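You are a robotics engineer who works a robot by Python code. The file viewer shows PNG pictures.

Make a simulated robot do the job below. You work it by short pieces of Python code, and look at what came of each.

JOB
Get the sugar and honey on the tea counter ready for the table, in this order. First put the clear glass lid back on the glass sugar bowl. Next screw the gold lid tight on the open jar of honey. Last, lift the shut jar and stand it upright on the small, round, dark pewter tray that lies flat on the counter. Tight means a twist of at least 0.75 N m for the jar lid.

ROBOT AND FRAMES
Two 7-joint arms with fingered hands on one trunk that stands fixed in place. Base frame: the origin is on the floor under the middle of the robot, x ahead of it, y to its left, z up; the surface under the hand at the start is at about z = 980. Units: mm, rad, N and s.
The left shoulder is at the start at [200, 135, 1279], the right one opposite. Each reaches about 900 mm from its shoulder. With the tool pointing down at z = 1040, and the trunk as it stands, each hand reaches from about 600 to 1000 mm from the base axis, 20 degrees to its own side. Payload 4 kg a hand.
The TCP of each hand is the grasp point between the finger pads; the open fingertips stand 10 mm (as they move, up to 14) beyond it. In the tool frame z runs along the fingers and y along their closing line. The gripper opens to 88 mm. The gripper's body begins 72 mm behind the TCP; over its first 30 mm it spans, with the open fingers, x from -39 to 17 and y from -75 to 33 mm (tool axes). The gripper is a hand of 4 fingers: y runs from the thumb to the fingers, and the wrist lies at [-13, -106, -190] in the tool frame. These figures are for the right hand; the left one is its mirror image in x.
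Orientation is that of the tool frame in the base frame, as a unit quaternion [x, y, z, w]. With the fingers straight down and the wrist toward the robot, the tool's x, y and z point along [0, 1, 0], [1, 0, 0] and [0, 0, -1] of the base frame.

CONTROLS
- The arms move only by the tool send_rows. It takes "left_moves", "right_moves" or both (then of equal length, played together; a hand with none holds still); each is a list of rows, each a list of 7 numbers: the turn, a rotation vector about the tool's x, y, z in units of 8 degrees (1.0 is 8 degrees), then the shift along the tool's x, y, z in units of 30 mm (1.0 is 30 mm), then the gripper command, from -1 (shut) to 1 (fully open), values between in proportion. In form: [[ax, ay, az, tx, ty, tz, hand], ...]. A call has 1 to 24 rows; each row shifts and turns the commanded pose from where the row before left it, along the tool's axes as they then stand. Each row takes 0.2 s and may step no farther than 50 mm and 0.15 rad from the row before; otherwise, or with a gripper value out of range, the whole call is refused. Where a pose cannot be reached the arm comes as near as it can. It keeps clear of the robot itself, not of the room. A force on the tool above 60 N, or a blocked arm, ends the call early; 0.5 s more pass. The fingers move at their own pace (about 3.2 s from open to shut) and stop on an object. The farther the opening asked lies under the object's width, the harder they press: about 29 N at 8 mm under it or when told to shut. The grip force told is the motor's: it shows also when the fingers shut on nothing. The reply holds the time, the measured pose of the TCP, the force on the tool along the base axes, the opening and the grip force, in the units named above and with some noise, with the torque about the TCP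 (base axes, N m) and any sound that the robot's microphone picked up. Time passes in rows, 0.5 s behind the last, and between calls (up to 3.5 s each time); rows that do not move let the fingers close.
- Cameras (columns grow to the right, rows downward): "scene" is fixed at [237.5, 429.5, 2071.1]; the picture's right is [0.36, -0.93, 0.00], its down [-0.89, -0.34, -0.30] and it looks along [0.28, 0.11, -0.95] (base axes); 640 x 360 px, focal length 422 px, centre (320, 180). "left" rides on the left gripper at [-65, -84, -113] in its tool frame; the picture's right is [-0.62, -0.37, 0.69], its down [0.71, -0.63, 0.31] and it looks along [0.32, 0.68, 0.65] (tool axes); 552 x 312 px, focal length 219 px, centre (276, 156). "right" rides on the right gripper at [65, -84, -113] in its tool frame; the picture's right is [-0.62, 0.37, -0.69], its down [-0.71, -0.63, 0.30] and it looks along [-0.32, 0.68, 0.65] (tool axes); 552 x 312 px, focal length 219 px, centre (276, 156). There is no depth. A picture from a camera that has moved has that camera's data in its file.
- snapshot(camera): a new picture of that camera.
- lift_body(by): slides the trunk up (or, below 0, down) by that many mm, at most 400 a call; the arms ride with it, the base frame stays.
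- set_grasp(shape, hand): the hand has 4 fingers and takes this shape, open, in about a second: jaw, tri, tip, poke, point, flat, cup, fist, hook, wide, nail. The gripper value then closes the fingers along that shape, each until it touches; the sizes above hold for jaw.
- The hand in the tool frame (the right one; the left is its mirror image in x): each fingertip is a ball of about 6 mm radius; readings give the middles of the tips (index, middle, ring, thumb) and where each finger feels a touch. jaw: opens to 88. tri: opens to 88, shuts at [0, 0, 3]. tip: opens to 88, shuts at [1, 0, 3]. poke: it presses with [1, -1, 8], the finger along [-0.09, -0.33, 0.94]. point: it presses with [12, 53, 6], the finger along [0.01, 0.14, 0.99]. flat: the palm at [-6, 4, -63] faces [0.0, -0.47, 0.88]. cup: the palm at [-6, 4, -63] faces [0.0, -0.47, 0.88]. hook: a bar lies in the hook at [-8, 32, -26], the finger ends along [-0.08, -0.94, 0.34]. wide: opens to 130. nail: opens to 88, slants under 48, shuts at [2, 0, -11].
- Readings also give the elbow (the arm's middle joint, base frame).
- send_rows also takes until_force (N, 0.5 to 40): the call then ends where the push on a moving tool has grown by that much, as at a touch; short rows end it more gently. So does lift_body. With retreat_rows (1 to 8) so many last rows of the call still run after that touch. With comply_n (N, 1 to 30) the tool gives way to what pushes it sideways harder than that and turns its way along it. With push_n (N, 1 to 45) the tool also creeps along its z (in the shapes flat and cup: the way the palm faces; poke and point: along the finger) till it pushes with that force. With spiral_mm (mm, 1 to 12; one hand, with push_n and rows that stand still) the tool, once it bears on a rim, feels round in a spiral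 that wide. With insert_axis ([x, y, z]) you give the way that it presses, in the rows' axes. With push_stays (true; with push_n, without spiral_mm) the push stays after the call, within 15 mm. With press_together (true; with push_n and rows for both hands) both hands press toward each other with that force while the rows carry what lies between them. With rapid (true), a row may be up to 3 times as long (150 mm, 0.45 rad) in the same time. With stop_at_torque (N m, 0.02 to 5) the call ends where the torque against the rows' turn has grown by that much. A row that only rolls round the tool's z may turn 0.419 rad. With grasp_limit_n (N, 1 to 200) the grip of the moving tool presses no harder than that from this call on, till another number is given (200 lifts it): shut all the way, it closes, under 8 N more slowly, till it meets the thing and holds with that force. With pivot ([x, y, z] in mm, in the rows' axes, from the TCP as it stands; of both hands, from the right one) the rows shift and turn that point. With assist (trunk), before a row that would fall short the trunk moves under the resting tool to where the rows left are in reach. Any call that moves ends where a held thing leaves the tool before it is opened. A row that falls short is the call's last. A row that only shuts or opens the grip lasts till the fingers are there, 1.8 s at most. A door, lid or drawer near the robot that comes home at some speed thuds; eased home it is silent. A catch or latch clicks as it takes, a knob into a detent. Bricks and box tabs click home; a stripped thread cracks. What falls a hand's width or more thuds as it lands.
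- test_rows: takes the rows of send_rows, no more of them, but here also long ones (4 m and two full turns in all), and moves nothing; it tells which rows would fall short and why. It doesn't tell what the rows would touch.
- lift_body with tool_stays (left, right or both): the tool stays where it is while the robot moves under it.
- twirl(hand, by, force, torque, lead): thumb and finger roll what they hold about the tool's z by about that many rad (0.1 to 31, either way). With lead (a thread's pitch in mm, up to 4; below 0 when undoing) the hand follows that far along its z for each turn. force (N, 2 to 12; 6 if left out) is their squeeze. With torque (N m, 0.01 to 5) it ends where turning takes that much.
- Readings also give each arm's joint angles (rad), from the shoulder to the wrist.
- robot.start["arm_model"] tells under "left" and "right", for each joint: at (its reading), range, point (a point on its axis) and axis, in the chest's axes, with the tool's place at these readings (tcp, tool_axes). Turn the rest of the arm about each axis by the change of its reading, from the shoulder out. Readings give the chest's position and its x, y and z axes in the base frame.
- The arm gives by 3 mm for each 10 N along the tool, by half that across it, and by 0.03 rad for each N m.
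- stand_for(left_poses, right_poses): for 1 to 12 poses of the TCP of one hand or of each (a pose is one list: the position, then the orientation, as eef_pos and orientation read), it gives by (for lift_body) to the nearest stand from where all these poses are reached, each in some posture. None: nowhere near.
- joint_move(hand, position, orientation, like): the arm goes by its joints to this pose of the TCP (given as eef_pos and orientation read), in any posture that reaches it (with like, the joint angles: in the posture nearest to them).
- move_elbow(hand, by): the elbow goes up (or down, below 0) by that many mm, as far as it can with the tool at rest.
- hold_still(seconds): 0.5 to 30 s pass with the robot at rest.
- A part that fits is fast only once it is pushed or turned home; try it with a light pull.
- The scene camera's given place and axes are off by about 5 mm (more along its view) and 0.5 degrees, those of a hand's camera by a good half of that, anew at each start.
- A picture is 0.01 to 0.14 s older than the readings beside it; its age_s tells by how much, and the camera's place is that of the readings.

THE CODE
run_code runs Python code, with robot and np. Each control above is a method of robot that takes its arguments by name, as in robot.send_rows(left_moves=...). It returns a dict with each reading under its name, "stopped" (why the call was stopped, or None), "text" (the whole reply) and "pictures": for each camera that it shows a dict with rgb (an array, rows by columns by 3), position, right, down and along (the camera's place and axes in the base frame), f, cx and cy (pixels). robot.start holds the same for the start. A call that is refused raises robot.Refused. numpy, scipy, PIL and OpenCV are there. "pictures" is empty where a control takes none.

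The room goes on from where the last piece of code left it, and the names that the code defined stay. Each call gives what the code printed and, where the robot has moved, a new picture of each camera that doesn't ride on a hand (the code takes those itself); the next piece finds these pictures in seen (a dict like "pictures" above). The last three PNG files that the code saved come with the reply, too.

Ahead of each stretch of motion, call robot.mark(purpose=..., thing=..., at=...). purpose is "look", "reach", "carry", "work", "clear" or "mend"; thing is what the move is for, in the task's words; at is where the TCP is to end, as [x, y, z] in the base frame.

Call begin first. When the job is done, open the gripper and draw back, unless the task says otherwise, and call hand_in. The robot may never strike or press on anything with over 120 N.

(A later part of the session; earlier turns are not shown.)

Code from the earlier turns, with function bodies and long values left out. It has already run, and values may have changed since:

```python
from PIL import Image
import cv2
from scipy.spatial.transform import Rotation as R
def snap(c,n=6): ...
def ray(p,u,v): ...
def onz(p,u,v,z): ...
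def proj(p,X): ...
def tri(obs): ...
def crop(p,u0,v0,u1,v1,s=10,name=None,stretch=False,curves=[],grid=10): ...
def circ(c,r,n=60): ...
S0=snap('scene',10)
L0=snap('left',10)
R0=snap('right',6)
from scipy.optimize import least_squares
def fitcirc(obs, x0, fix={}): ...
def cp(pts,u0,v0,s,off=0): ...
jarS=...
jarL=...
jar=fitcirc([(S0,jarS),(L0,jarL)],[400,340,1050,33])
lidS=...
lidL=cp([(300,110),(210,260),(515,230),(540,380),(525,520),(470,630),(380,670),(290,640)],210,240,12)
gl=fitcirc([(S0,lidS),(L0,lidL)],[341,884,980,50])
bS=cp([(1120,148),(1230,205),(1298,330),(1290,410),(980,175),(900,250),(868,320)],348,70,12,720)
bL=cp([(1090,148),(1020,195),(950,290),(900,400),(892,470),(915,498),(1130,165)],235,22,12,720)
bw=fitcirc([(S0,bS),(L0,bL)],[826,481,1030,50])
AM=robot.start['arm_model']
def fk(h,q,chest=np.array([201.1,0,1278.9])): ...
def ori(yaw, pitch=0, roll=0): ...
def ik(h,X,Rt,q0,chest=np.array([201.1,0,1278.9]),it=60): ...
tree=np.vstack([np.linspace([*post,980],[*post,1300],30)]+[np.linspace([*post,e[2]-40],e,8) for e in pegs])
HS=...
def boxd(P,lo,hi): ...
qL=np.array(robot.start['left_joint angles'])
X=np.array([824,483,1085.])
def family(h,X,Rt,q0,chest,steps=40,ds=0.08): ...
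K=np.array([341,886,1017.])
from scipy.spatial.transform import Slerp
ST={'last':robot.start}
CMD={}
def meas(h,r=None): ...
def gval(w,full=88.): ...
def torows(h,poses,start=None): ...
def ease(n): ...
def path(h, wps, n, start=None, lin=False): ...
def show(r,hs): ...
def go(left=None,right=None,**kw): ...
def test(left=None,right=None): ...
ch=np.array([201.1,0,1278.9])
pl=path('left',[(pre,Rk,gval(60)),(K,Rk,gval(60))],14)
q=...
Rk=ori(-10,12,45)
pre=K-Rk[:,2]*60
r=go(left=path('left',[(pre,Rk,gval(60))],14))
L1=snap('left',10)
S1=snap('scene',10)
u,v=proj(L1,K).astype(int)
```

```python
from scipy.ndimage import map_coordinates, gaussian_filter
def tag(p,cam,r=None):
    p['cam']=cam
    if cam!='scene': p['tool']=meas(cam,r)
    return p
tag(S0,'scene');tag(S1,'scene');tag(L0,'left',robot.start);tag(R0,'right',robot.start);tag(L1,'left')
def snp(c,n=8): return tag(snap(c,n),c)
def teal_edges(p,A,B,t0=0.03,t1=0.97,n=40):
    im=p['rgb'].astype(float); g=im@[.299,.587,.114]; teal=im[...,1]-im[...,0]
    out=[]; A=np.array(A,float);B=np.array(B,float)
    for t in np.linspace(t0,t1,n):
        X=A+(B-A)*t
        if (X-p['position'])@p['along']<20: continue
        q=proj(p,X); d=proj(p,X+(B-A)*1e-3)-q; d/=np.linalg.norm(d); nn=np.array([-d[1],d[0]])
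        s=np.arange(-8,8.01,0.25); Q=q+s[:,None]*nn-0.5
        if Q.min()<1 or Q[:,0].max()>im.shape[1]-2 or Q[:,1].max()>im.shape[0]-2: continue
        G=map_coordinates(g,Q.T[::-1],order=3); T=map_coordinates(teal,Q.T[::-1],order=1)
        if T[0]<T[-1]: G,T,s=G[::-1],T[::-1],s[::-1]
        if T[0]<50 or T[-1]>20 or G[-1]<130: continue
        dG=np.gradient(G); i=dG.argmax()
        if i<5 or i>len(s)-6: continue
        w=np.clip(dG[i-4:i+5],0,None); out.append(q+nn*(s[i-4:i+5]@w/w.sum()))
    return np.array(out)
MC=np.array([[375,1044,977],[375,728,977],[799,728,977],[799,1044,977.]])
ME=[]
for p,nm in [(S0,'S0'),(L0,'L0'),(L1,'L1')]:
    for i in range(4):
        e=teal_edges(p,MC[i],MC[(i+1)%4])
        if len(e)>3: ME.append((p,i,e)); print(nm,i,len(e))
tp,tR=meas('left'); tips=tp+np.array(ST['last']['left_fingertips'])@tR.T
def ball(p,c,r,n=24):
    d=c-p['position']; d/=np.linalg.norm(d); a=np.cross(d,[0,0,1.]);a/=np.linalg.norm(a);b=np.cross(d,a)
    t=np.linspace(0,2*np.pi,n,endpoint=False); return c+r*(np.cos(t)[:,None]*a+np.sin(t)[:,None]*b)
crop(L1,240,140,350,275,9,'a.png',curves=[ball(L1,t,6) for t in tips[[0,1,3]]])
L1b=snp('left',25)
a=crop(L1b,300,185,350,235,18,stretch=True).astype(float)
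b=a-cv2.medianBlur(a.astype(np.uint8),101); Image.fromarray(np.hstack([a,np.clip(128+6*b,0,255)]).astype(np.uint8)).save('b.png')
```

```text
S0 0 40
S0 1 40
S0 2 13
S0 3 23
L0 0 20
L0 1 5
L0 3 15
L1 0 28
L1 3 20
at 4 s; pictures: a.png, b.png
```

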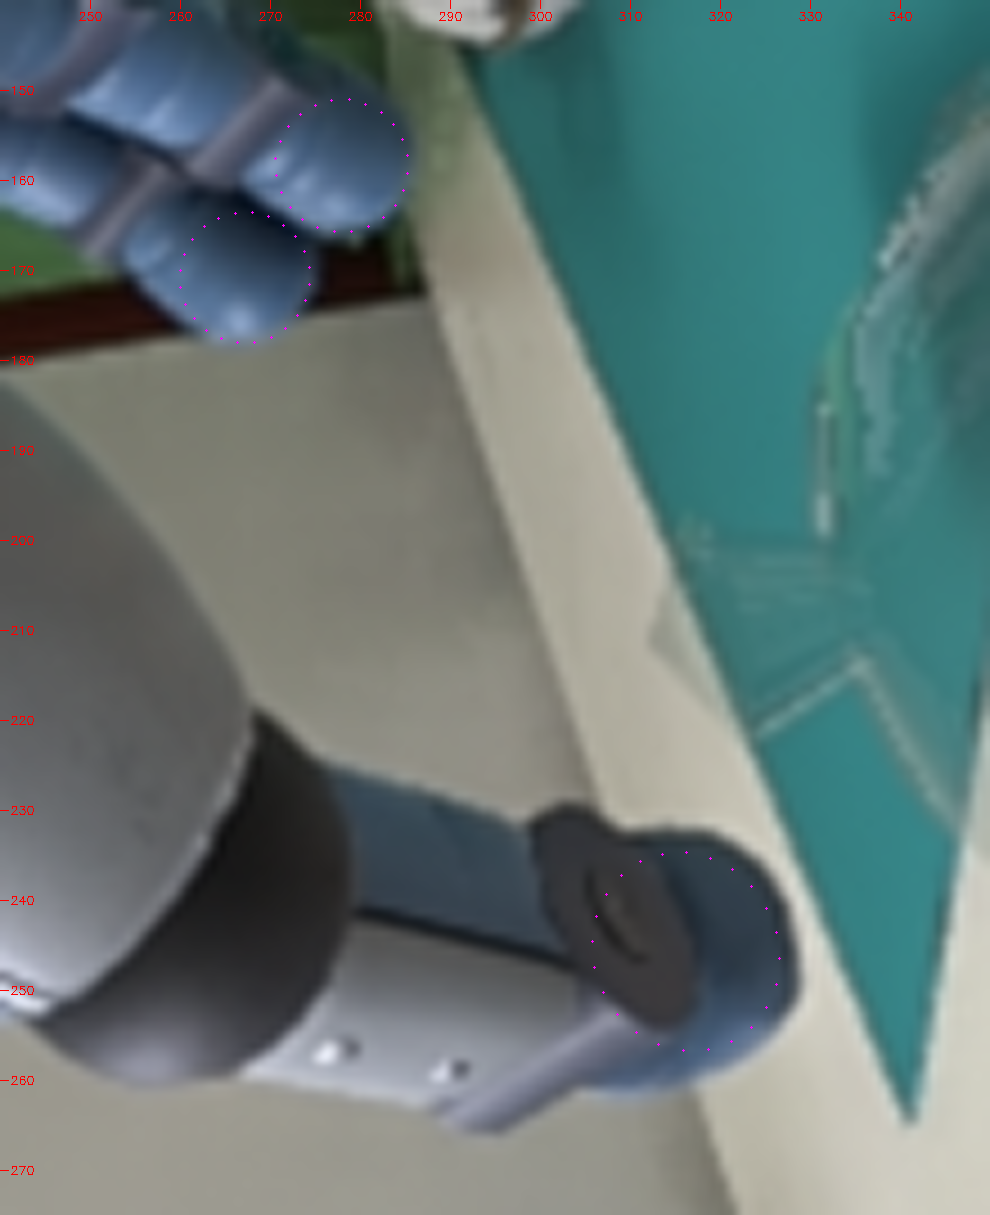

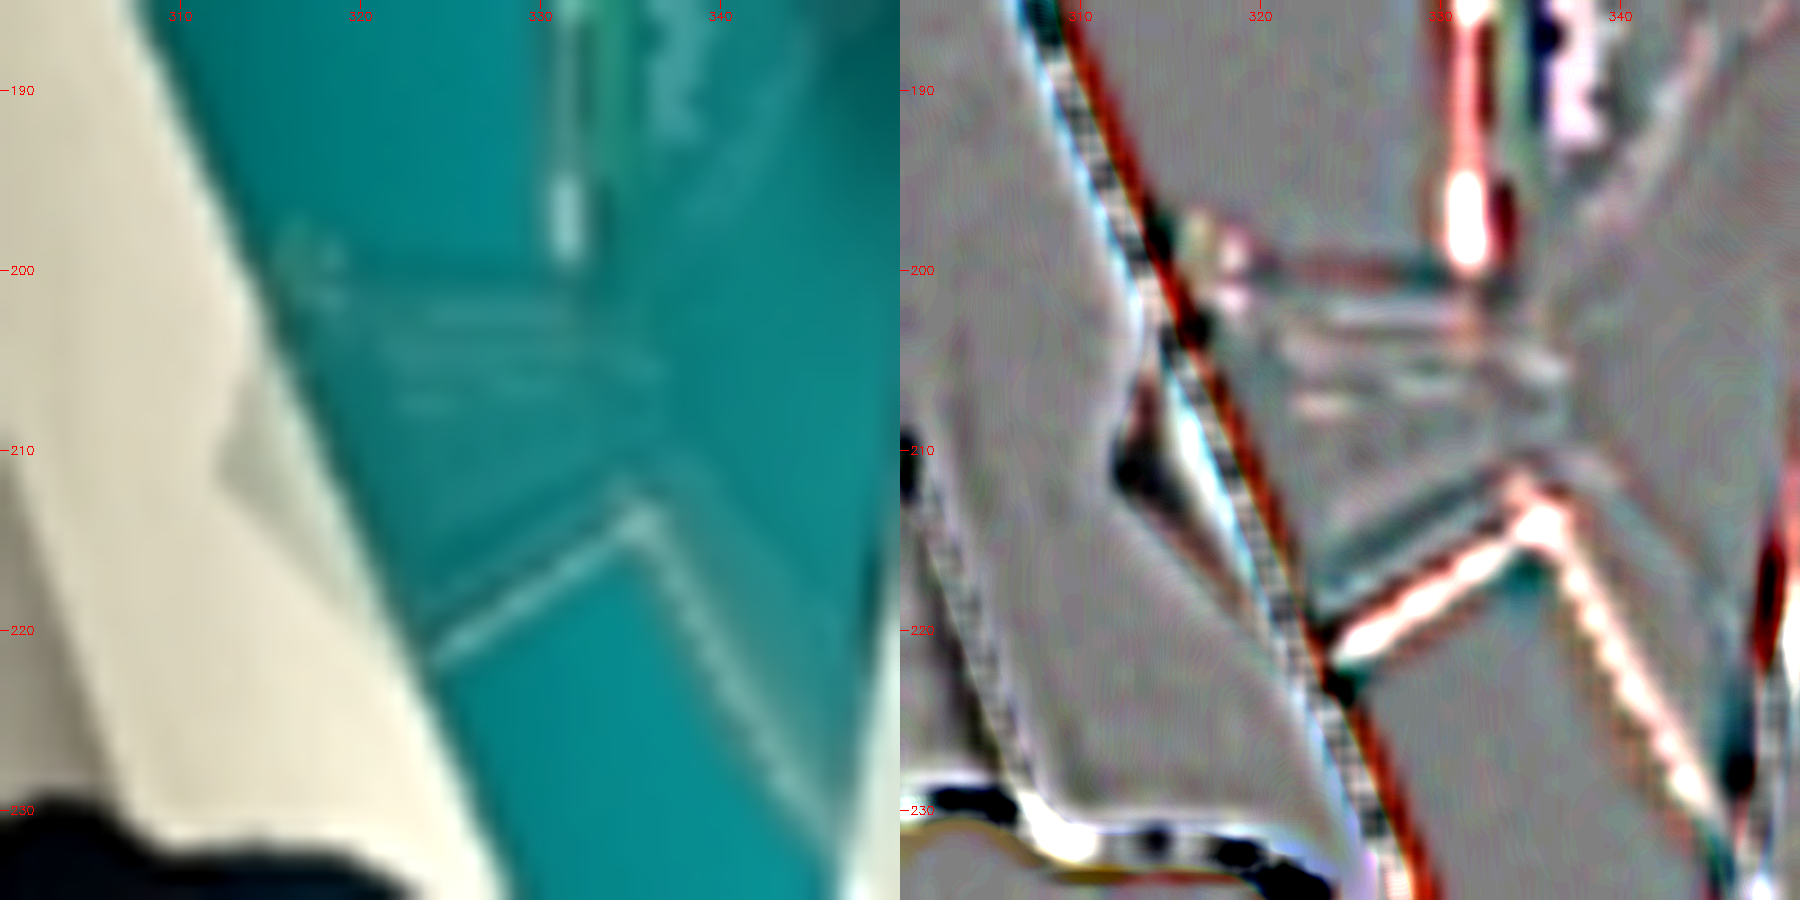

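```python
def cal(p,C):
    d=C[p['cam']]; q=dict(p)
    T=np.eye(3) if p['cam']=='scene' else p['tool'][1]
    Rr=R.from_rotvec(T@np.radians(d[3:])).as_matrix()
    q['position']=p['position']+T@d[:3]
    for k in ('right','down','along'): q[k]=Rr@p[k]
    return q
def r_line(p,A,B,pts):
    n=np.cross(np.array(A)-p['position'],np.array(B)-p['position'])
    l=np.array([n@p['right'],n@p['down'],n@p['along']]); l/=np.linalg.norm(l[:2]); pts=np.array(pts)
    return (pts[:,0]-p['cx'])*l[0]+(pts[:,1]-p['cy'])*l[1]+p['f']*l[2]
def r_circ(p,c,rad,pts,Rm=np.eye(3)):
    M=np.array([p['right'],p['down'],p['along']]); Kk=np.array([[p['f'],0,p['cx']],[0,p['f'],p['cy']],[0,0,1]])
    H=Kk@M@np.c_[Rm[:,0]*rad,Rm[:,1]*rad,np.array(c)-p['position']]; Hi=np.linalg.inv(H)
    Q=Hi.T@np.diag([1,1,-1.])@Hi; x=np.c_[np.array(pts),np.ones(len(pts))]; g=x@Q
    return (g*x).sum(1)/(2*np.linalg.norm(g[:,:2],axis=1))
def solve(V,fun):
    keys=list(V); sz=[len(V[k]) for k in keys]; ix=np.r_[0,np.cumsum(sz)]
    un=lambda x:{k:x[ix[i]:ix[i+1]] for i,k in enumerate(keys)}
    s=least_squares(lambda x:np.concatenate([np.ravel(a) for a in fun(un(x))]),np.concatenate([np.array(V[k],float) for k in keys]),loss='soft_l1',x_scale='jac')
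    sd=np.sqrt(np.diag(np.linalg.pinv(s.jac.T@s.jac)))
    return un(s.x),un(sd)
lidL1=cp([(650,38),(760,78),(860,175),(960,340),(1020,500),(1055,680),(1052,820),(1015,925),(960,975)],282,138,8)
def terms(V):
    o=[V['scene']/[5,5,7,.5,.5,.5],V['left']/[2.5,2.5,2.5,.3,.3,.3],V['right']/[2.5,2.5,2.5,.3,.3,.3]]
    s0,l0,l1=cal(S0,V),cal(L0,V),cal(L1,V)
    m=V['mat']; c,s=np.cos(m[5]/100),np.sin(m[5]/100)
    M=np.array([[m[0]+c*a*m[3]-s*b*m[4],m[1]+s*a*m[3]+c*b*m[4],m[2]] for a,b in [(-1,1),(-1,-1),(1,-1),(1,1)]])
    for p,i,e in ME: o.append(r_line(cal(p,V),M[i],M[(i+1)%4],e)/0.3/np.sqrt(len(e)/3))
    o.append((proj(l1,tips[[0,1]])-proj(L1,tips[[0,1]])-[0.2,0.1])/0.6)
    j=V['jar']; o+=[r_circ(s0,j[:3],j[3],jarS)/.5,r_circ(l0,j[:3],j[3],jarL)/.5]
    j=V['lid']; o+=[r_circ(s0,j[:3],j[3],lidS)/.6,r_circ(l0,j[:3],j[3],lidL[2:])/.6,r_circ(l1,j[:3],j[3],lidL1[1:])/.8]
    k=V['knob']; o+=[(proj(l1,k[:3])-[319.8,211])/.7,(proj(l1,[k[0],k[1],k[3]])-[333.5,207.3])/.7,(proj(l1,[k[0],k[1],k[4]])-[312,211.5])/.7,(proj(s0,k[:3])-[168.3,207.3])/.5,(k[:2]-j[:2])/1.0]
    j=V['bowl']; o+=[r_circ(s0,j[:3],j[3],bS)/.6,r_circ(l0,j[:3],j[3],bL)/.6]
    j=V['pil']; o+=[(proj(s0,j[:3])-[362.5,69])/.6,(proj(l0,j[:3])-[227.7,50.8])/.6]
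    return o
V0=dict(scene=np.zeros(6),left=np.zeros(6),right=np.zeros(6),mat=[587,886,977,212,158,0],jar=jar[0],lid=gl[0],knob=[343,882,1028,1016,1034],bowl=bw[0],pil=[850,545,1104])
V,SD=solve(V0,terms)
for k in V: print(k,V[k],SD[k])
print([round(float(np.sqrt(np.mean(np.square(t)))),2) for t in terms(V)])
l1=cal(L1,V); k=V['knob']
crop(l1,290,130,430,270,8,'a.png',stretch=True,curves=[circ(V['lid'][:3],V['lid'][3]),circ(k[:3],10,30),circ([k[0],k[1],k[3]],5,20)])
```

```text
scene [ 3.06 -0.8  -1.22  0.21  0.37  0.  ] [5.31 4.23 5.39 0.24 0.28 0.22]
left [-2.08 -3.57 -3.42 -0.12  0.02 -0.08] [0.62 1.36 1.32 0.21 0.13 0.13]
right [ 0.  0.  0. -0. -0. -0.] [2.5 2.5 2.5 0.3 0.3 0.3]
mat [579.94 885.31 980.79 210.76 160.85   0.2 ] [2.31 1.74 1.17 1.32 0.92 0.4 ]
jar [ 395.85  347.57 1071.2    30.93] [2.68 1.88 2.86 0.38]
lid [339.98 884.76 979.09  51.8 ] [1.62 2.08 1.94 0.69]
knob [ 339.15  884.9  1028.61 1015.84 1035.6 ] [1.78 2.1  1.07 1.22 0.97]
bowl [ 812.62  483.67 1041.88   48.47] [4.82 1.78 3.73 0.8 ]
pil [ 840.73  546.48 1109.78] [4.96 2.03 3.63]
[0.44, 0.9, 0.0, 0.08, 0.1, 0.17, 0.12, 0.13, 0.27, 0.2, 0.12, 0.17, 0.29, 1.52, 0.46, 0.76, 1.13, 0.63, 0.73, 0.57, 0.13, 0.94, 0.6, 0.53, 0.51, 0.04, 0.04]
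at 4 s; pictures: a.png
```

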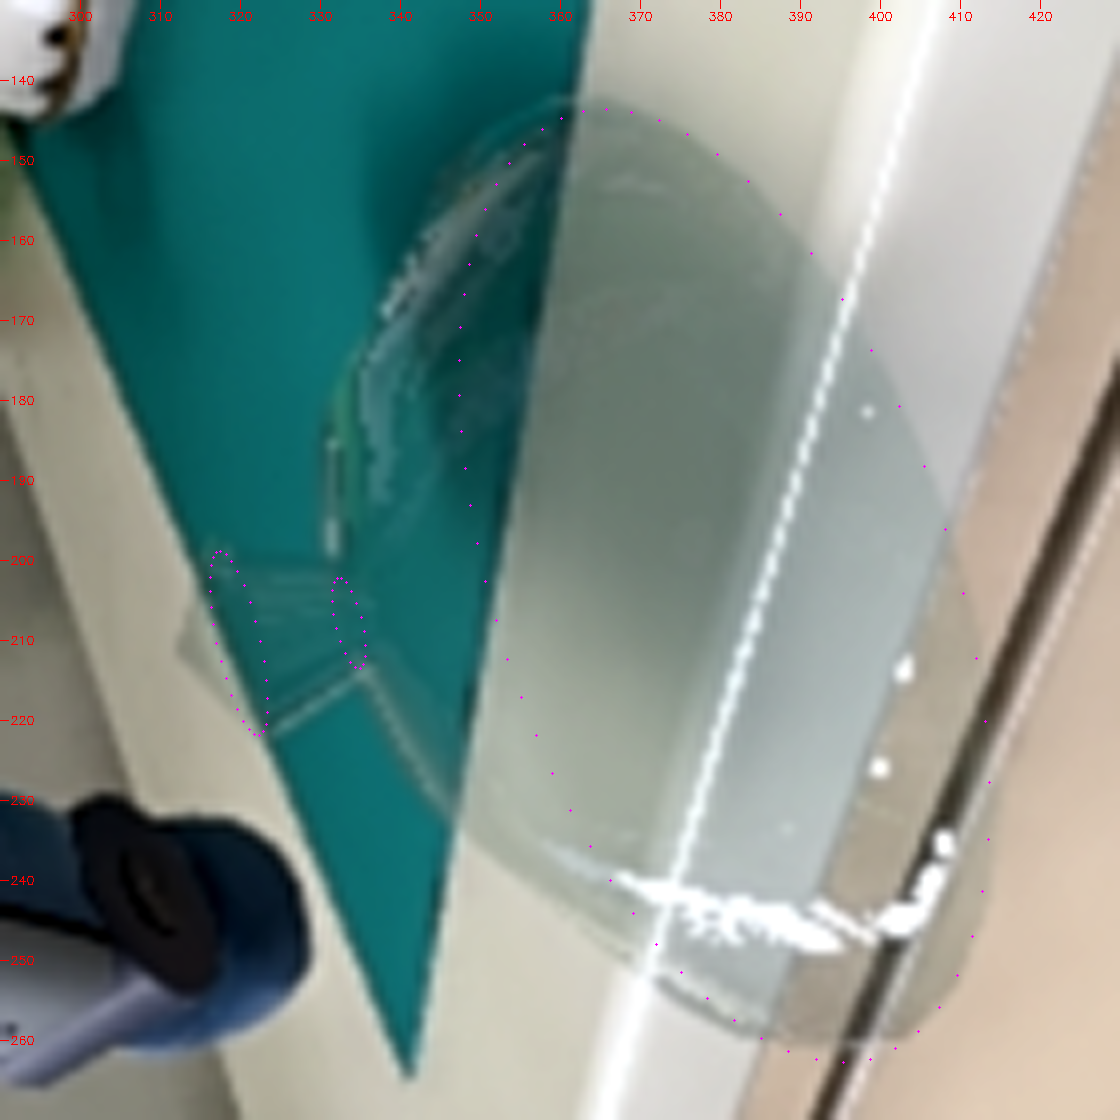

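```python
s0=cal(S0,V);l0=cal(L0,V)
def intool(p,u,v,x):
    o,d=ray(p,u,v); tp,tR=p['tool']; o=tR.T@(o-tp); d=tR.T@d; return o+d*(x-o[0])/d[0]
print('index joints',intool(l1,267,155,-7.3),intool(l1,250,145.5,-8),intool(l1,216,138,-9))
post=tri([(s0,390,183),(l0,327,48)])[0][:2]; print(post)
pegs=[]
for (u,v),zz in [((376,133),1275),((450,147),1275),((426,131),1205),((382,178),1205),((384,141),1133),((413,194),1133)]:
    e=onz(s0,u,v,zz); print(e,np.linalg.norm(e[:2]-post)); pegs.append(e)
tree=np.vstack([np.linspace([*post,980],[*post,1305],30)]+[np.linspace([*post,e[2]-40],e,8) for e in pegs])
HS=np.array([(-9,24,-50,9),(-8,36,-22,7.5),(-7,31,-8,7),(-7,22,3,6),(10,24,-52,9),(9,39,-23,7.5),(8,33,-8,7),(7,22,3,6),(29,22,-55,10),(27,18,-22,8),(25,0,-25,7),(-7,22,-68,11),(28,22,-68,11),(0,-22,3,7),(0,-35,-25,9),(-3,-42,-60,15),(0,-55,-90,20),(-65,-84,-113,25),(10,-30,-100,35),(13,-65,-135,42),(13,-106,-190,45)],float)
def clear(X,Rt,q):
    Pw=X+HS[:,:3]@Rt.T; dp=boxd(Pw,[840,398,1110],[940,547,2000])-HS[:,3]
    pts=fk('left',q)[2]; fa=np.linspace(pts[3],pts[5],20)
    dt=(np.linalg.norm(Pw[:,None]-tree,axis=2).min(1)-HS[:,3]).min()-8
    df=np.linalg.norm(fa[:,None]-tree,axis=2).min()-53
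    ds=(np.linalg.norm(Pw[:,:2]-[637,887],axis=1)-HS[:,3]).min()-135
    dl=np.linalg.norm(X[:2]-[637,887])-52-115
    return 'pil %.0f tree-hand %.0f fore %.0f samo %.0f lid-samo %.0f'%(dp.min(),dt,df,ds,dl),pts[3].round()
for pi,ro,yw in [(5,40,-85),(5,42,-88),(3,40,-90)]:
    print(pi,ro,yw)
    q=np.array(ST['last']['left_joint angles'])
    wp=[([339,883,1026],ori(-12,pi,ro),0),([345,865,1090],ori(-18,pi,ro),0),([480,715,1110],ori(-50,pi,ro),0),([680,580,1110],ori(-75,pi,ro),0),([812,484,1097],ori(yw,pi,ro),0)]
    for i,(p_,R_,g_) in enumerate(path('left',wp,24,lin=True)):
        q,e=ik('left',p_,R_,q,it=200)
        if i%2: print('  ',p_.round(),q,round(e,3),*clear(p_,R_,q))
```

```text
index joints [ -7.3   33.82 -10.86] [ -8.    35.76 -28.04] [ -9.    24.05 -59.98]
[612.34 375.94]
[ 606.1   451.06 1275.  ] 75.37421900810155
[ 630.11  301.54 1275.  ] 76.49447539304674
[ 682.43  350.6  1205.  ] 74.52498104093708
[ 543.29  407.26 1205.  ] 75.8267347020058
[ 658.49  430.48 1133.  ] 71.4415258586783
[ 557.19  326.64 1133.  ] 73.9757509546205
5 40 -85
   [ 340.  882. 1029.] [ 1.61  1.46  0.16  0.57  0.98  0.93 -2.61] 0.0 pil 559 tree-hand 463 fore 319 samo 121 lid-samo 130 [ 190.  497. 1281.]
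   [ 345.  864. 1091.] [ 1.63  1.3   0.16  0.73  0.95  1.   -2.64] 0.0 pil 541 tree-hand 435 fore 339 samo 120 lid-samo 125 [ 185.  491. 1340.]
   [ 370.  828. 1101.] [ 1.62  1.24  0.19  0.84  0.92  1.08 -2.74] 0.0 pil 503 tree-hand 395 fore 344 samo 107 lid-samo 106 [ 188.  487. 1364.]
   [ 416.  777. 1107.] [ 1.59  1.15  0.22  1.03  0.9   1.1  -2.86] 0.0 pil 441 tree-hand 335 fore 337 samo 91 lid-samo 80 [ 202.  478. 1395.]
   [ 466.  728. 1110.] [ 1.53  1.09  0.25  1.14  0.87  1.11 -2.93] 0.0 pil 377 tree-hand 277 fore 312 samo 85 lid-samo 67 [ 223.  470. 1413.]
   [ 512.  689. 1110.] [ 1.46  1.08  0.28  1.19  0.84  1.12 -2.96] 0.0 pil 323 tree-hand 232 fore 281 samo 83 lid-samo 67 [ 246.  466. 1419.]
   [ 562.  655. 1110.] [ 1.38  1.08  0.3   1.18  0.81  1.12 -2.95] 0.0 pil 267 tree-hand 191 fore 245 samo 86 lid-samo 77 [ 274.  461. 1418.]
   [ 614.  623. 1110.] [ 1.28  1.1   0.31  1.13  0.78  1.14 -2.93] 0.0 pil 211 tree-hand 144 fore 200 samo 80 lid-samo 98 [ 307.  455. 1410.]
   [ 665.  590. 1110.] [ 1.18  1.15  0.32  1.04  0.75  1.18 -2.89] 0.0 pil 157 tree-hand 105 fore 153 samo 64 lid-samo 131 [ 342.  447. 1396.]
   [ 715.  555. 1109.] [ 1.08  1.19  0.33  0.95  0.73  1.2  -2.84] 0.0 pil 107 tree-hand 82 fore 105 samo 66 lid-samo 174 [ 376.  434. 1381.]
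   [ 764.  520. 1104.] [ 0.97  1.25  0.34  0.83  0.71  1.22 -2.79] 0.0 pil 60 tree-hand 71 fore 56 samo 86 lid-samo 221 [ 411.  418. 1359.]
   [ 812.  484. 1097.] [ 0.84  1.36  0.33  0.6   0.69  1.29 -2.7 ] 0.0 pil 12 tree-hand 91 fore 4 samo 119 lid-samo 272 [ 448.  395. 1320.]
5 42 -88
   [ 340.  882. 1029.] [ 1.63  1.44  0.19  0.64  1.    0.88 -2.7 ] 0.0 pil 559 tree-hand 461 fore 325 samo 121 lid-samo 130 [ 186.  496. 1290.]
   [ 345.  864. 1091.] [ 1.65  1.29  0.19  0.78  0.98  0.97 -2.71] 0.0 pil 541 tree-hand 434 fore 345 samo 120 lid-samo 125 [ 180.  490. 1346.]
   [ 370.  828. 1101.] [ 1.64  1.22  0.21  0.88  0.94  1.05 -2.8 ] 0.0 pil 502 tree-hand 394 fore 349 samo 107 lid-samo 106 [ 184.  485. 1368.]
   [ 416.  777. 1107.] [ 1.61  1.14  0.25  1.06  0.92  1.07 -2.91] 0.0 pil 441 tree-hand 335 fore 340 samo 91 lid-samo 80 [ 196.  477. 1397.]
   [ 466.  728. 1110.] [ 1.55  1.09  0.28  1.17  0.88  1.09 -2.98] 0.0 pil 377 tree-hand 276 fore 315 samo 86 lid-samo 67 [ 217.  470. 1414.]
   [ 512.  689. 1110.] [ 1.48  1.08  0.3   1.21  0.85  1.1  -3.  ] 0.0 pil 323 tree-hand 231 fore 283 samo 83 lid-samo 67 [ 240.  466. 1420.]
   [ 562.  655. 1110.] [ 1.4   1.08  0.33  1.21  0.82  1.1  -3.  ] 0.0 pil 267 tree-hand 191 fore 247 samo 86 lid-samo 77 [ 267.  462. 1419.]
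   [ 614.  623. 1110.] [ 1.31  1.1   0.34  1.16  0.79  1.12 -2.97] 0.0 pil 211 tree-hand 144 fore 204 samo 83 lid-samo 98 [ 300.  457. 1411.]
   [ 665.  590. 1110.] [ 1.2   1.15  0.35  1.07  0.76  1.16 -2.93] 0.0 pil 157 tree-hand 105 fore 156 samo 68 lid-samo 131 [ 336.  449. 1397.]
   [ 715.  555. 1109.] [ 1.09  1.19  0.36  0.97  0.73  1.19 -2.88] 0.0 pil 108 tree-hand 81 fore 108 samo 67 lid-samo 174 [ 371.  437. 1380.]
   [ 764.  520. 1104.] [ 0.98  1.27  0.36  0.81  0.7   1.24 -2.82] 0.0 pil 61 tree-hand 70 fore 59 samo 83 lid-samo 221 [ 409.  421. 1354.]
   [ 812.  484. 1097.] [ 0.84  1.41  0.35  0.52  0.67  1.35 -2.73] 0.0 pil 14 tree-hand 90 fore 5 samo 113 lid-samo 272 [ 450.  395. 1305.]
3 40 -90
   [ 340.  882. 1029.] [ 1.61  1.45  0.14  0.6   0.97  0.9  -2.62] 0.0 pil 557 tree-hand 461 fore 318 samo 120 lid-samo 130 [ 193.  497. 1288.]
   [ 345.  864. 1091.] [ 1.62  1.29  0.15  0.75  0.94  0.98 -2.65] 0.0 pil 541 tree-hand 434 fore 338 samo 119 lid-samo 125 [ 188.  490. 1346.]
   [ 370.  828. 1101.] [ 1.61  1.22  0.18  0.86  0.91  1.06 -2.75] 0.0 pil 502 tree-hand 394 fore 343 samo 107 lid-samo 106 [ 191.  485. 1370.]
   [ 416.  777. 1107.] [ 1.58  1.13  0.21  1.05  0.89  1.07 -2.87] 0.0 pil 440 tree-hand 334 fore 335 samo 91 lid-samo 80 [ 205.  476. 1401.]
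   [ 466.  728. 1110.] [ 1.52  1.08  0.25  1.16  0.86  1.08 -2.94] 0.0 pil 376 tree-hand 275 fore 310 samo 85 lid-samo 67 [ 225.  468. 1419.]
   [ 512.  689. 1110.] [ 1.46  1.06  0.27  1.21  0.83  1.09 -2.97] 0.0 pil 322 tree-hand 230 fore 279 samo 83 lid-samo 67 [ 248.  463. 1425.]
   [ 562.  655. 1110.] [ 1.37  1.06  0.29  1.21  0.81  1.09 -2.97] 0.0 pil 266 tree-hand 189 fore 243 samo 86 lid-samo 77 [ 276.  458. 1424.]
   [ 614.  623. 1110.] [ 1.28  1.09  0.31  1.16  0.78  1.11 -2.94] 0.0 pil 210 tree-hand 144 fore 197 samo 82 lid-samo 98 [ 308.  452. 1416.]
   [ 665.  590. 1110.] [ 1.17  1.13  0.32  1.07  0.74  1.15 -2.9 ] 0.0 pil 157 tree-hand 105 fore 150 samo 67 lid-samo 131 [ 343.  444. 1402.]
   [ 715.  555. 1109.] [ 1.07  1.18  0.32  0.95  0.71  1.2  -2.86] 0.0 pil 108 tree-hand 81 fore 102 samo 67 lid-samo 174 [ 378.  432. 1384.]
   [ 764.  520. 1104.] [ 0.95  1.27  0.33  0.77  0.67  1.27 -2.8 ] 0.0 pil 60 tree-hand 71 fore 52 samo 85 lid-samo 221 [ 416.  416. 1353.]
   [ 812.  484. 1097.] [ 0.8   1.46  0.32  0.36  0.64  1.44 -2.67] 0.0 pil 13 tree-hand 92 fore -4 samo 116 lid-samo 272 [ 460.  386. 1284.]
at 4 s; pictures: none, as the robot has not moved
```

```python
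X=np.array([812,484,1092.])
for pi,ro,yw in [(5,40,-75),(5,40,-80),(5,40,-85),(5,44,-78),(5,44,-83),(5,44,-88),(8,44,-80),(8,42,-80)]:
    Rt=ori(yw,pi,ro); print(pi,ro,yw)
    F=family('left',X,Rt,[1.1,1.5,1.2,0.7,0,1,-2.4],ch)
    for tgt in [0.35,0.9,1.4,1.8]:
        q=min(F,key=lambda q:abs(q[2]-tgt)); print('   ',q,*clear(X,Rt,q))
crop(S1,130,190,330,360,7,'a.png')
```

```text
5 40 -75
    [ 0.88  1.24  0.33  0.91  0.8   1.02 -2.75] pil 10 tree-hand 74 fore 6 samo 139 lid-samo 272 [ 434.  398. 1365.]
    [ 1.07  1.37  0.9   0.91  0.13  0.9  -2.47] pil 10 tree-hand 74 fore 25 samo 139 lid-samo 272 [ 396.  435. 1329.]
    [ 1.16  1.56  1.38  0.91 -0.51  0.95 -2.17] pil 10 tree-hand 74 fore 37 samo 139 lid-samo 272 [ 376.  451. 1276.]
    [ 1.16  1.75  1.8   0.91 -1.01  1.09 -2.  ] pil 10 tree-hand 74 fore 42 samo 139 lid-samo 272 [ 376.  446. 1224.]
5 40 -80
    [ 0.87  1.3   0.34  0.77  0.73  1.14 -2.73] pil 11 tree-hand 85 fore 7 samo 128 lid-samo 272 [ 439.  398. 1344.]
    [ 1.03  1.41  0.89  0.77  0.12  1.05 -2.5 ] pil 11 tree-hand 85 fore 24 samo 128 lid-samo 272 [ 410.  428. 1316.]
    [ 1.11  1.59  1.42  0.77 -0.51  1.09 -2.26] pil 11 tree-hand 85 fore 36 samo 128 lid-samo 272 [ 393.  441. 1269.]
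    [ 1.1   1.74  1.82  0.77 -0.96  1.21 -2.12] pil 11 tree-hand 85 fore 40 samo 128 lid-samo 272 [ 393.  437. 1230.]
5 40 -85
    [ 0.85  1.38  0.36  0.59  0.66  1.28 -2.7 ] pil 12 tree-hand 90 fore 5 samo 119 lid-samo 272 [ 448.  396. 1316.]
    [ 0.97  1.46  0.89  0.59  0.11  1.22 -2.54] pil 12 tree-hand 90 fore 18 samo 119 lid-samo 272 [ 428.  415. 1297.]
    [ 1.03  1.59  1.4   0.59 -0.46  1.25 -2.37] pil 12 tree-hand 90 fore 28 samo 119 lid-samo 272 [ 417.  424. 1266.]
    [ 1.02  1.71  1.82  0.59 -0.91  1.33 -2.26] pil 12 tree-hand 90 fore 32 samo 119 lid-samo 272 [ 417.  421. 1239.]
5 44 -78
    [ 0.91  1.25  0.37  0.91  0.8   1.03 -2.85] pil 13 tree-hand 77 fore 12 samo 134 lid-samo 272 [ 428.  404. 1360.]
    [ 1.08  1.38  0.89  0.91  0.19  0.92 -2.59] pil 13 tree-hand 77 fore 31 samo 134 lid-samo 272 [ 393.  438. 1326.]
    [ 1.18  1.59  1.42  0.91 -0.5   0.96 -2.27] pil 13 tree-hand 77 fore 44 samo 134 lid-samo 272 [ 372.  453. 1267.]
    [ 1.17  1.76  1.79  0.91 -0.95  1.08 -2.11] pil 13 tree-hand 77 fore 49 samo 134 lid-samo 272 [ 371.  448. 1220.]
5 44 -83
    [ 0.87  1.31  0.33  0.77  0.78  1.17 -2.83] pil 14 tree-hand 82 fore 11 samo 123 lid-samo 272 [ 438.  401. 1340.]
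    [ 1.04  1.42  0.88  0.77  0.18  1.07 -2.62] pil 14 tree-hand 82 fore 30 samo 123 lid-samo 272 [ 408.  430. 1311.]
    [ 1.12  1.6   1.41  0.77 -0.45  1.1  -2.37] pil 14 tree-hand 82 fore 43 samo 123 lid-samo 272 [ 390.  442. 1265.]
    [ 1.11  1.74  1.8   0.77 -0.9   1.2  -2.23] pil 14 tree-hand 82 fore 47 samo 123 lid-samo 272 [ 390.  438. 1226.]
5 44 -88
    [ 0.85  1.39  0.34  0.58  0.72  1.31 -2.79] pil 15 tree-hand 88 fore 9 samo 113 lid-samo 272 [ 447.  398. 1310.]
    [ 0.98  1.48  0.92  0.58  0.11  1.24 -2.63] pil 15 tree-hand 88 fore 25 samo 113 lid-samo 272 [ 426.  418. 1289.]
    [ 1.03  1.6   1.39  0.58 -0.4   1.26 -2.47] pil 15 tree-hand 88 fore 34 samo 113 lid-samo 272 [ 416.  425. 1262.]
    [ 1.03  1.72  1.81  0.58 -0.85  1.34 -2.36] pil 15 tree-hand 88 fore 34 samo 113 lid-samo 272 [ 416.  422. 1236.]
8 44 -80
    [ 0.9   1.3   0.36  0.82  0.81  1.13 -2.82] pil 14 tree-hand 80 fore 16 samo 123 lid-samo 272 [ 432.  405. 1342.]
    [ 1.07  1.42  0.9   0.82  0.21  1.02 -2.6 ] pil 14 tree-hand 80 fore 36 samo 123 lid-samo 272 [ 400.  435. 1311.]
    [ 1.15  1.6   1.41  0.82 -0.43  1.04 -2.33] pil 14 tree-hand 80 fore 49 samo 123 lid-samo 272 [ 382.  447. 1262.]
    [ 1.14  1.76  1.8   0.82 -0.87  1.15 -2.18] pil 14 tree-hand 80 fore 52 samo 123 lid-samo 272 [ 381.  443. 1221.]
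8 42 -80
    [ 0.88  1.31  0.33  0.77  0.81  1.16 -2.77] pil 12 tree-hand 83 fore 12 samo 122 lid-samo 272 [ 438.  401. 1339.]
    [ 1.04  1.42  0.88  0.77  0.2   1.06 -2.56] pil 12 tree-hand 83 fore 31 samo 122 lid-samo 272 [ 407.  430. 1310.]
    [ 1.12  1.6   1.41  0.77 -0.43  1.08 -2.31] pil 12 tree-hand 83 fore 44 samo 122 lid-samo 272 [ 389.  443. 1264.]
    [ 1.12  1.75  1.8   0.77 -0.88  1.18 -2.16] pil 12 tree-hand 83 fore 48 samo 122 lid-samo 272 [ 389.  439. 1225.]
at 4 s; pictures: a.png
```

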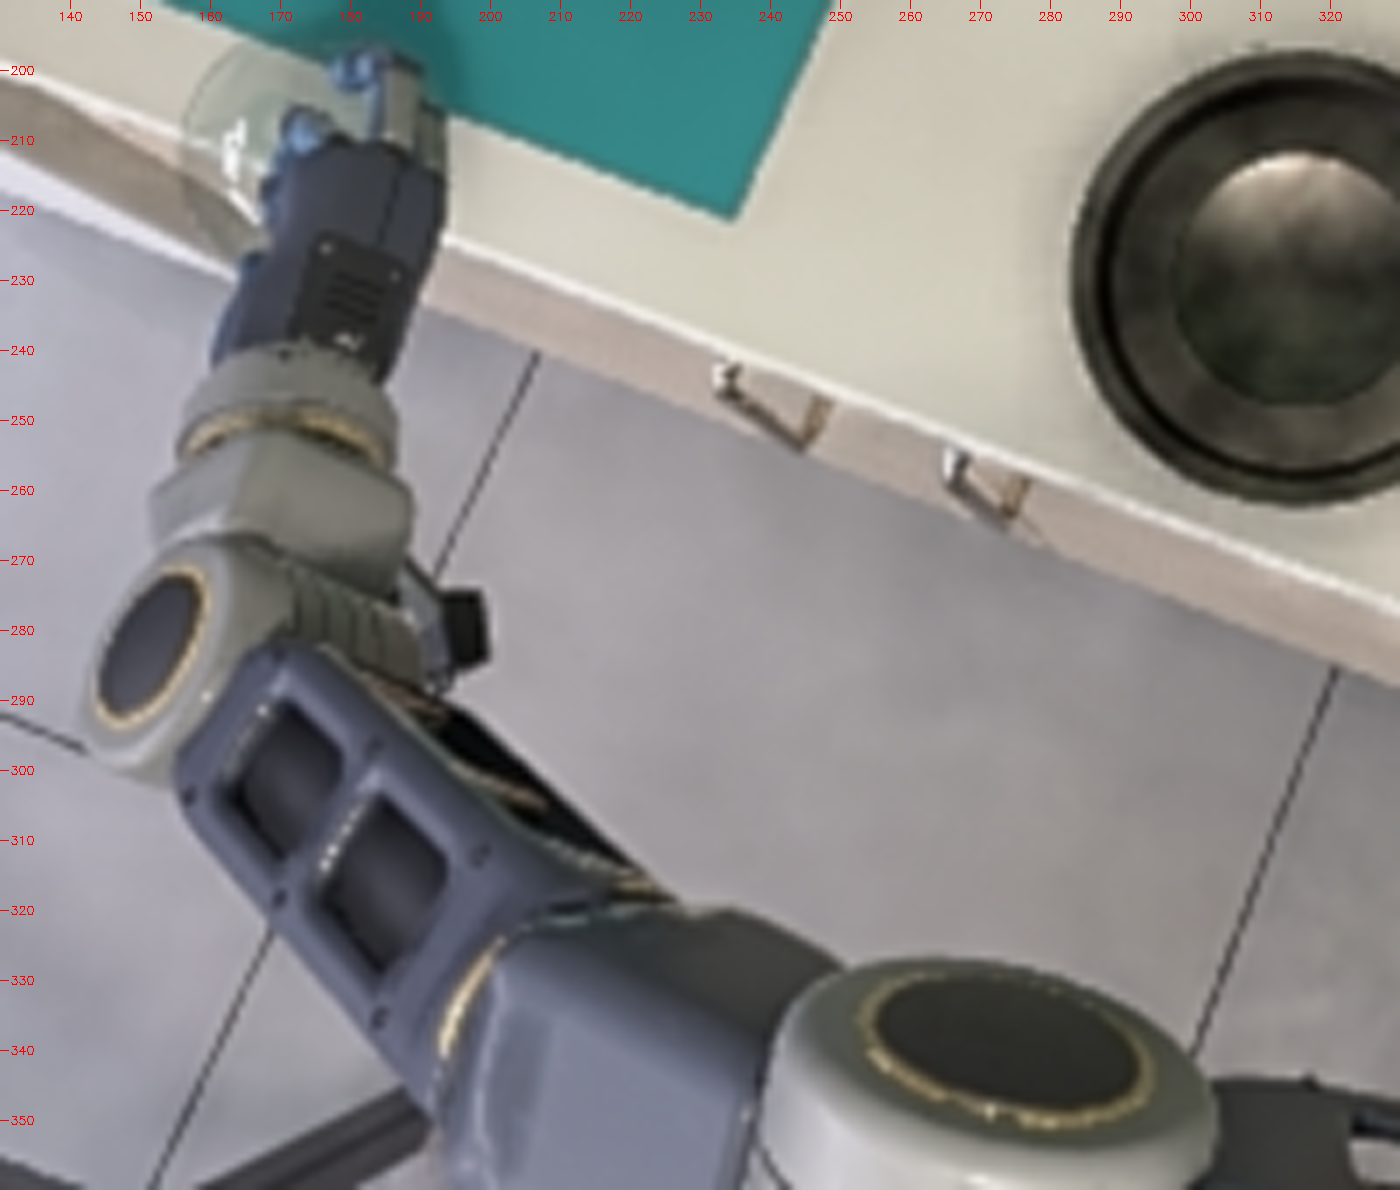

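```python
PI,RO=6,43
Rk=ori(-10,PI,RO); G=np.array([339.8,884.9,1025.]); tg=G-3*Rk[:,2]
robot.mark(purpose='reach',thing='clear glass lid',at=[float(x) for x in tg])
r=go(left=path('left',[(tg,Rk,gval(36))],7))
L2=snp('left',20); S2=snp('scene',8)
l2=cal(L2,V); k=V['knob']; tp,tR=meas('left'); tips2=tp+np.array(r['left_fingertips'])@tR.T; print(tips2)
crop(l2,260,110,430,290,7,'a.png',stretch=True,curves=[circ(V['lid'][:3],V['lid'][3]),circ(k[:3],10.3,30),circ([k[0],k[1],k[3]],5.3,20),np.array([[k[0],k[1],k[4]]])])
a=crop(l2,280,160,340,230,14,stretch=True).astype(float)
b=a-cv2.medianBlur(a.astype(np.uint8),101); Image.fromarray(np.hstack([a,np.clip(128+5*b,0,255)]).astype(np.uint8)).save('b.png')
```

```text
t 6.8 stopped None
left pos [ 337.9  885.  1028.4] err [-1.32  2.08  1.22] rot err deg [ 0.05  0.02 -0.12] F [0.6, -0.6, 0.6] T [-0.02, 0.0, 0.01] w 36.3 gf 0.1
   q [1.655, 1.401, 0.23, 0.744, 1.051, 0.808, -2.763] elbow [176.6, 496.7, 1303.8] tips [[-7.5, 24.5, 3.2], [8.0, 23.5, 3.2], [20.9, -6.2, -45.7], [-0.3, -25.1, 1.6]]
   left joints allow a turn about the tool's z of [0.349, -0.524]
chest [200.2, 0.3, 1277.1]
[[ 362.07  877.33 1023.53]
 [ 362.    888.85 1033.95]
 [ 324.15  871.29 1075.16]
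 [ 313.62  890.22 1024.42]]
at 7 s; pictures: scene, a.png, b.png
```

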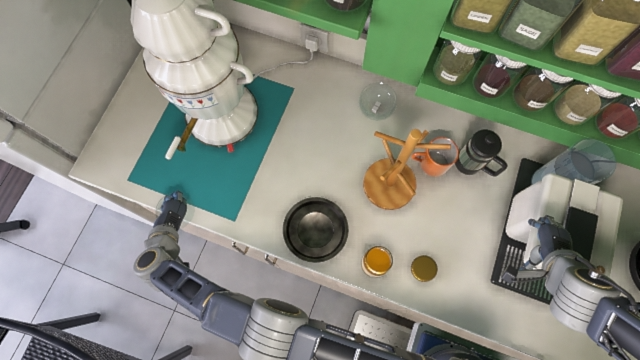

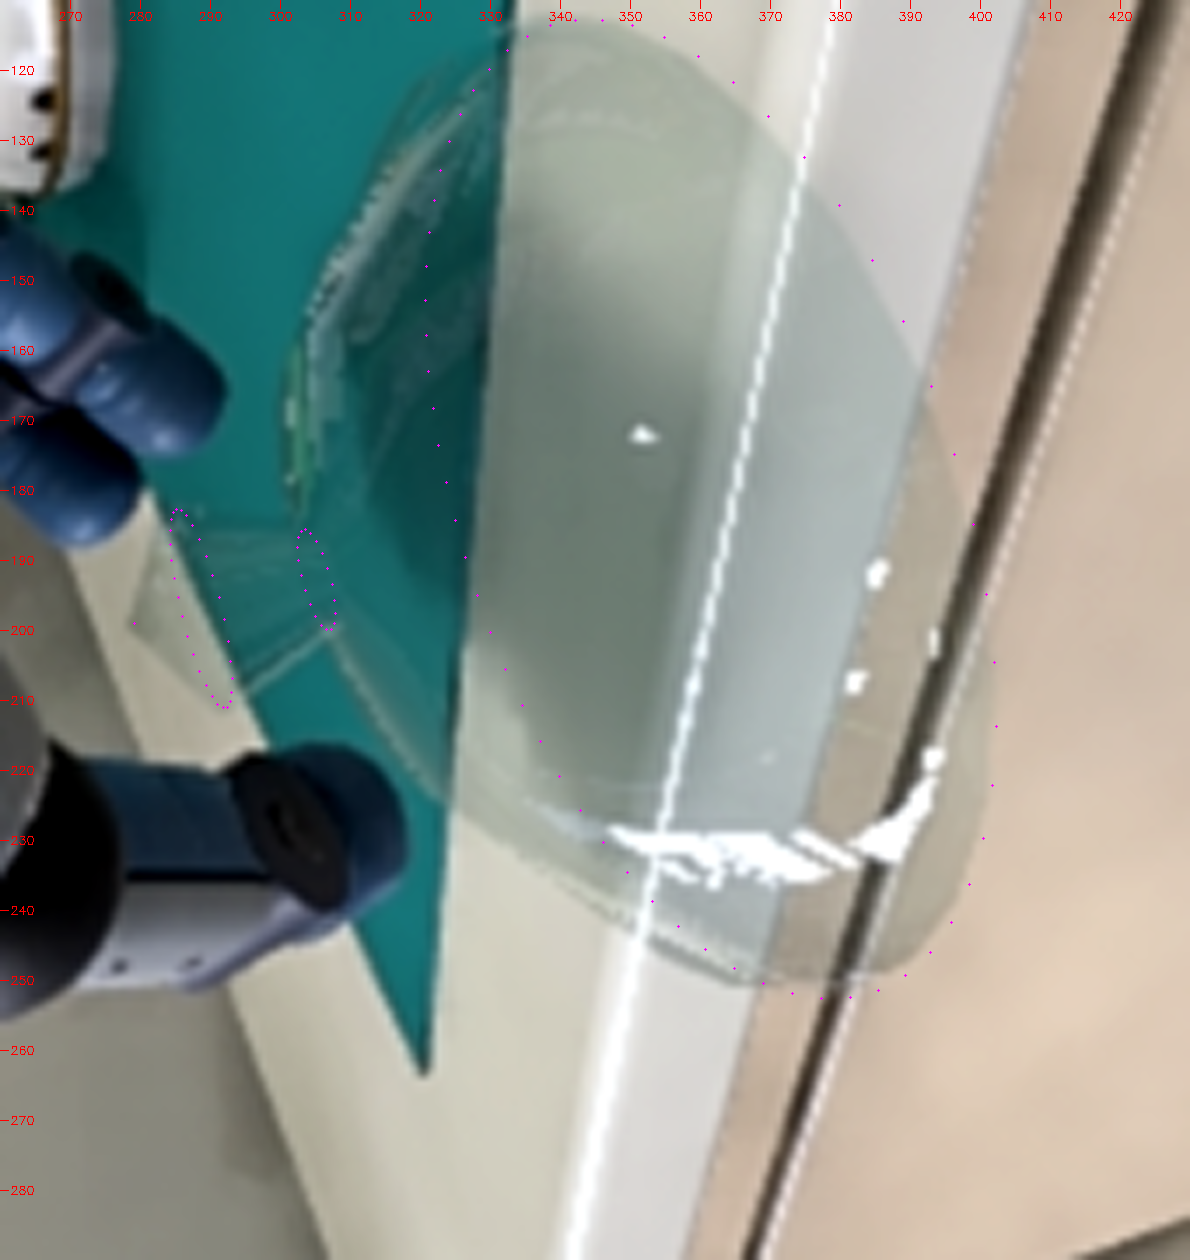

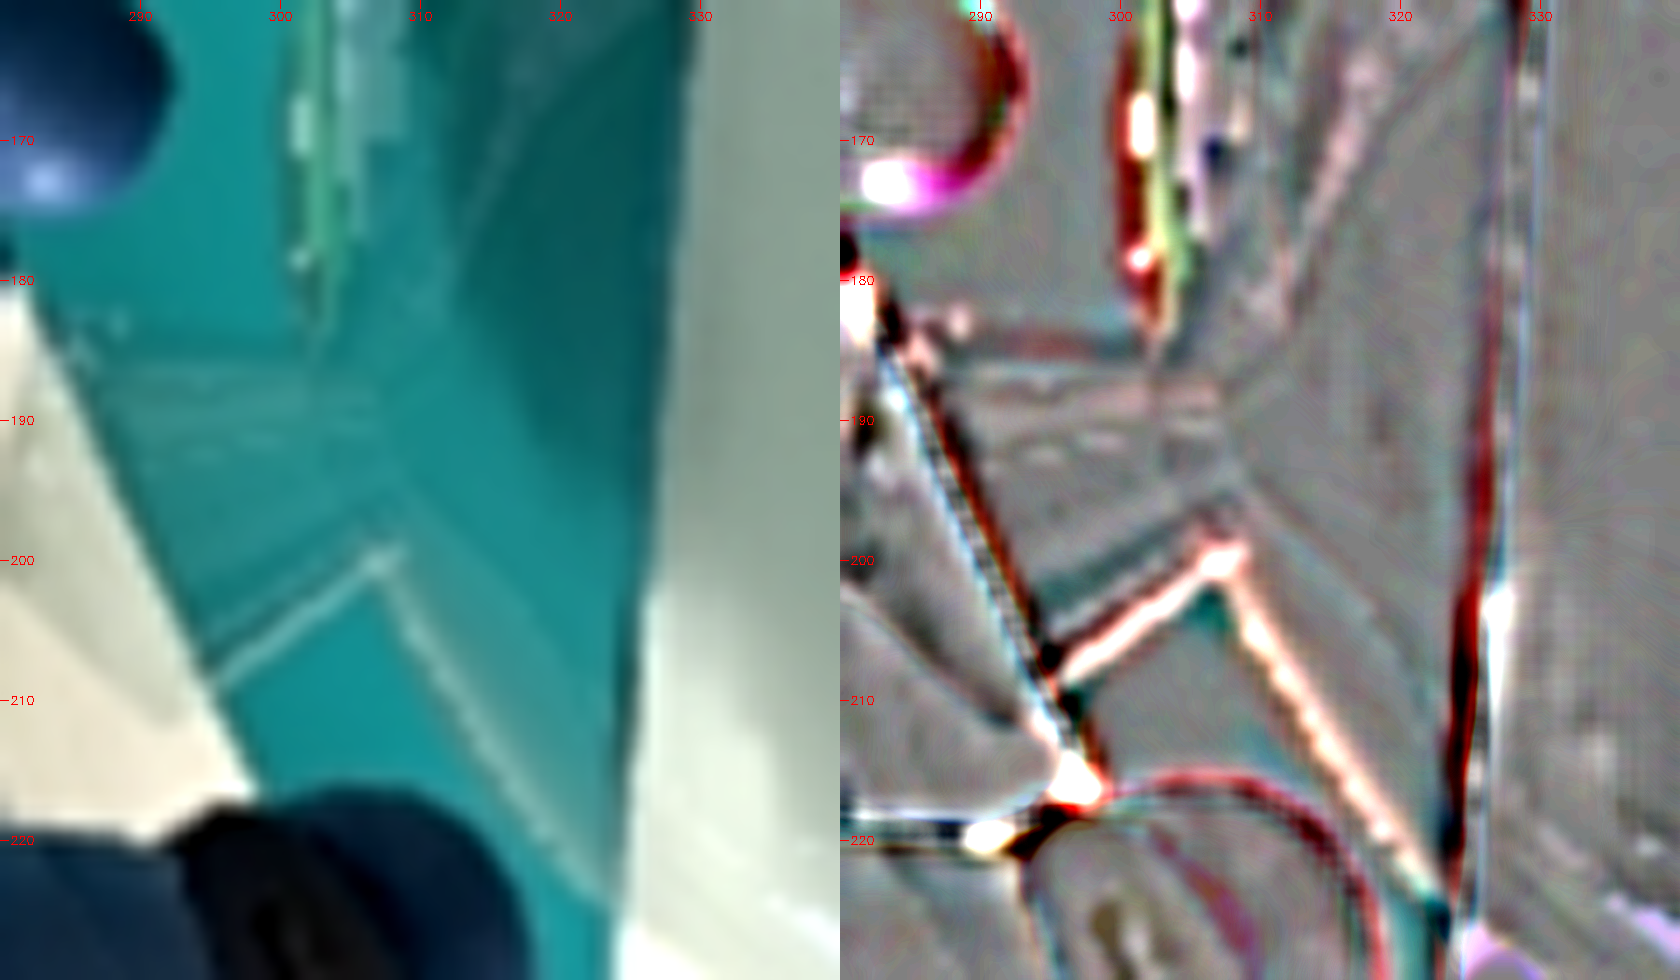

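```python
def sync(*hs):
    for h in hs: CMD[h][:2]=meas(h)
sync('left')
tg=np.array([339.6,884.9,1024.6])-3*Rk[:,2]
r=go(left=[(tg,Rk,gval(32)),(tg,Rk,-1),(tg,Rk,-1)],grasp_limit_n=10)
print(r['text'])
L3=snp('left',12); l3=cal(L3,V)
crop(l3,260,110,430,290,7,'a.png',stretch=True,curves=[circ(V['lid'][:3],V['lid'][3]),circ(k[:3],10.3,30),circ([k[0],k[1],k[3]],5.3,20),np.array([[k[0],k[1],k[4]]])])
```

```text
t 9.3 stopped None
left pos [ 339.4  881.4 1025.8] err [ 0.38 -1.52 -0.98] rot err deg [ 0.05  0.02 -0.12] F [0.1, 0.4, -0.1] T [-0.04, 0.01, -0.02] w 13.7 gf 7.5
   q [1.658, 1.396, 0.237, 0.766, 1.056, 0.798, -2.779] elbow [180.1, 496.0, 1306.2] tips [[-7.5, 9.7, 2.8], [6.6, 13.7, 2.9], [20.3, -5.4, -52.7], [0.1, -14.4, 2.4]]
   left_mean force [-0.08, 0.42, 0.4]
   left_touch [[-5.2, 5.7, 2.7], [6.0, 10.6, 2.8], None, [0.4, -10.0, 2.0]]
   right_mean force [-0.2, 0.0, 0.03]
   left joints allow a turn about the tool's z of [0.349, -0.524]
chest [200.2, 0.3, 1277.1]
t: 9.3
left_eef_pos: [339.4, 881.4, 1025.8]
left_orientation: [0.7, 0.611, 0.312, -0.198]
left_contact_force: [0.1, 0.4, -0.1]
left_mean force: [-0.08, 0.42, 0.4]
left_ft_torque: [-0.04, 0.01, -0.02]
left_gripper_width: 13.7
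left_gripper_force: 7.5
left_shape: tri
left_fingertips: [[-7.5, 9.7, 2.8], [6.6, 13.7, 2.9], [20.3, -5.4, -52.7], [0.1, -14.4, 2.4]]
left_touch: [[-5.2, 5.7, 2.7], [6.0, 10.6, 2.8], -, [0.4, -10.0, 2.0]]
left_joint angles: [1.658, 1.396, 0.237, 0.766, 1.056, 0.798, -2.779]
left_elbow: [180.1, 496.0, 1306.2]
right_eef_pos: [497.7, 100.3, 1247.2]
right_orientation: [0.707, 0.707, -0.001, 0.0]
right_contact_force: [-0.6, 0.2, 1.0]
right_mean force: [-0.2, 0.0, 0.03]
right_ft_torque: [-0.01, -0.01, 0.0]
right_gripper_width: 87.8
right_gripper_force: 0.0
right_shape: jaw
right_fingertips: [[4.8, 49.3, 2.4], [-9.1, 50.3, 2.5], [-23.7, 49.4, -0.4], [0.3, -49.8, 1.1]]
right_joint angles: [-0.546, 0.012, 0.319, 2.347, -1.018, 0.572, 1.688]
right_elbow: [229.2, -105.6, 1636.9]
left joints allow a turn about the tool's z of: [0.349, -0.524]
trunk travel left (down, up): [-734.0, 36.0]
chest position: [200.2, 0.3, 1277.1]
chest axes: [[1.0, 0.0, -0.0009], [0.0, 1.0, -0.0008], [0.0009, 0.0008, 1.0]]
at 9 s; pictures: scene, a.png
```

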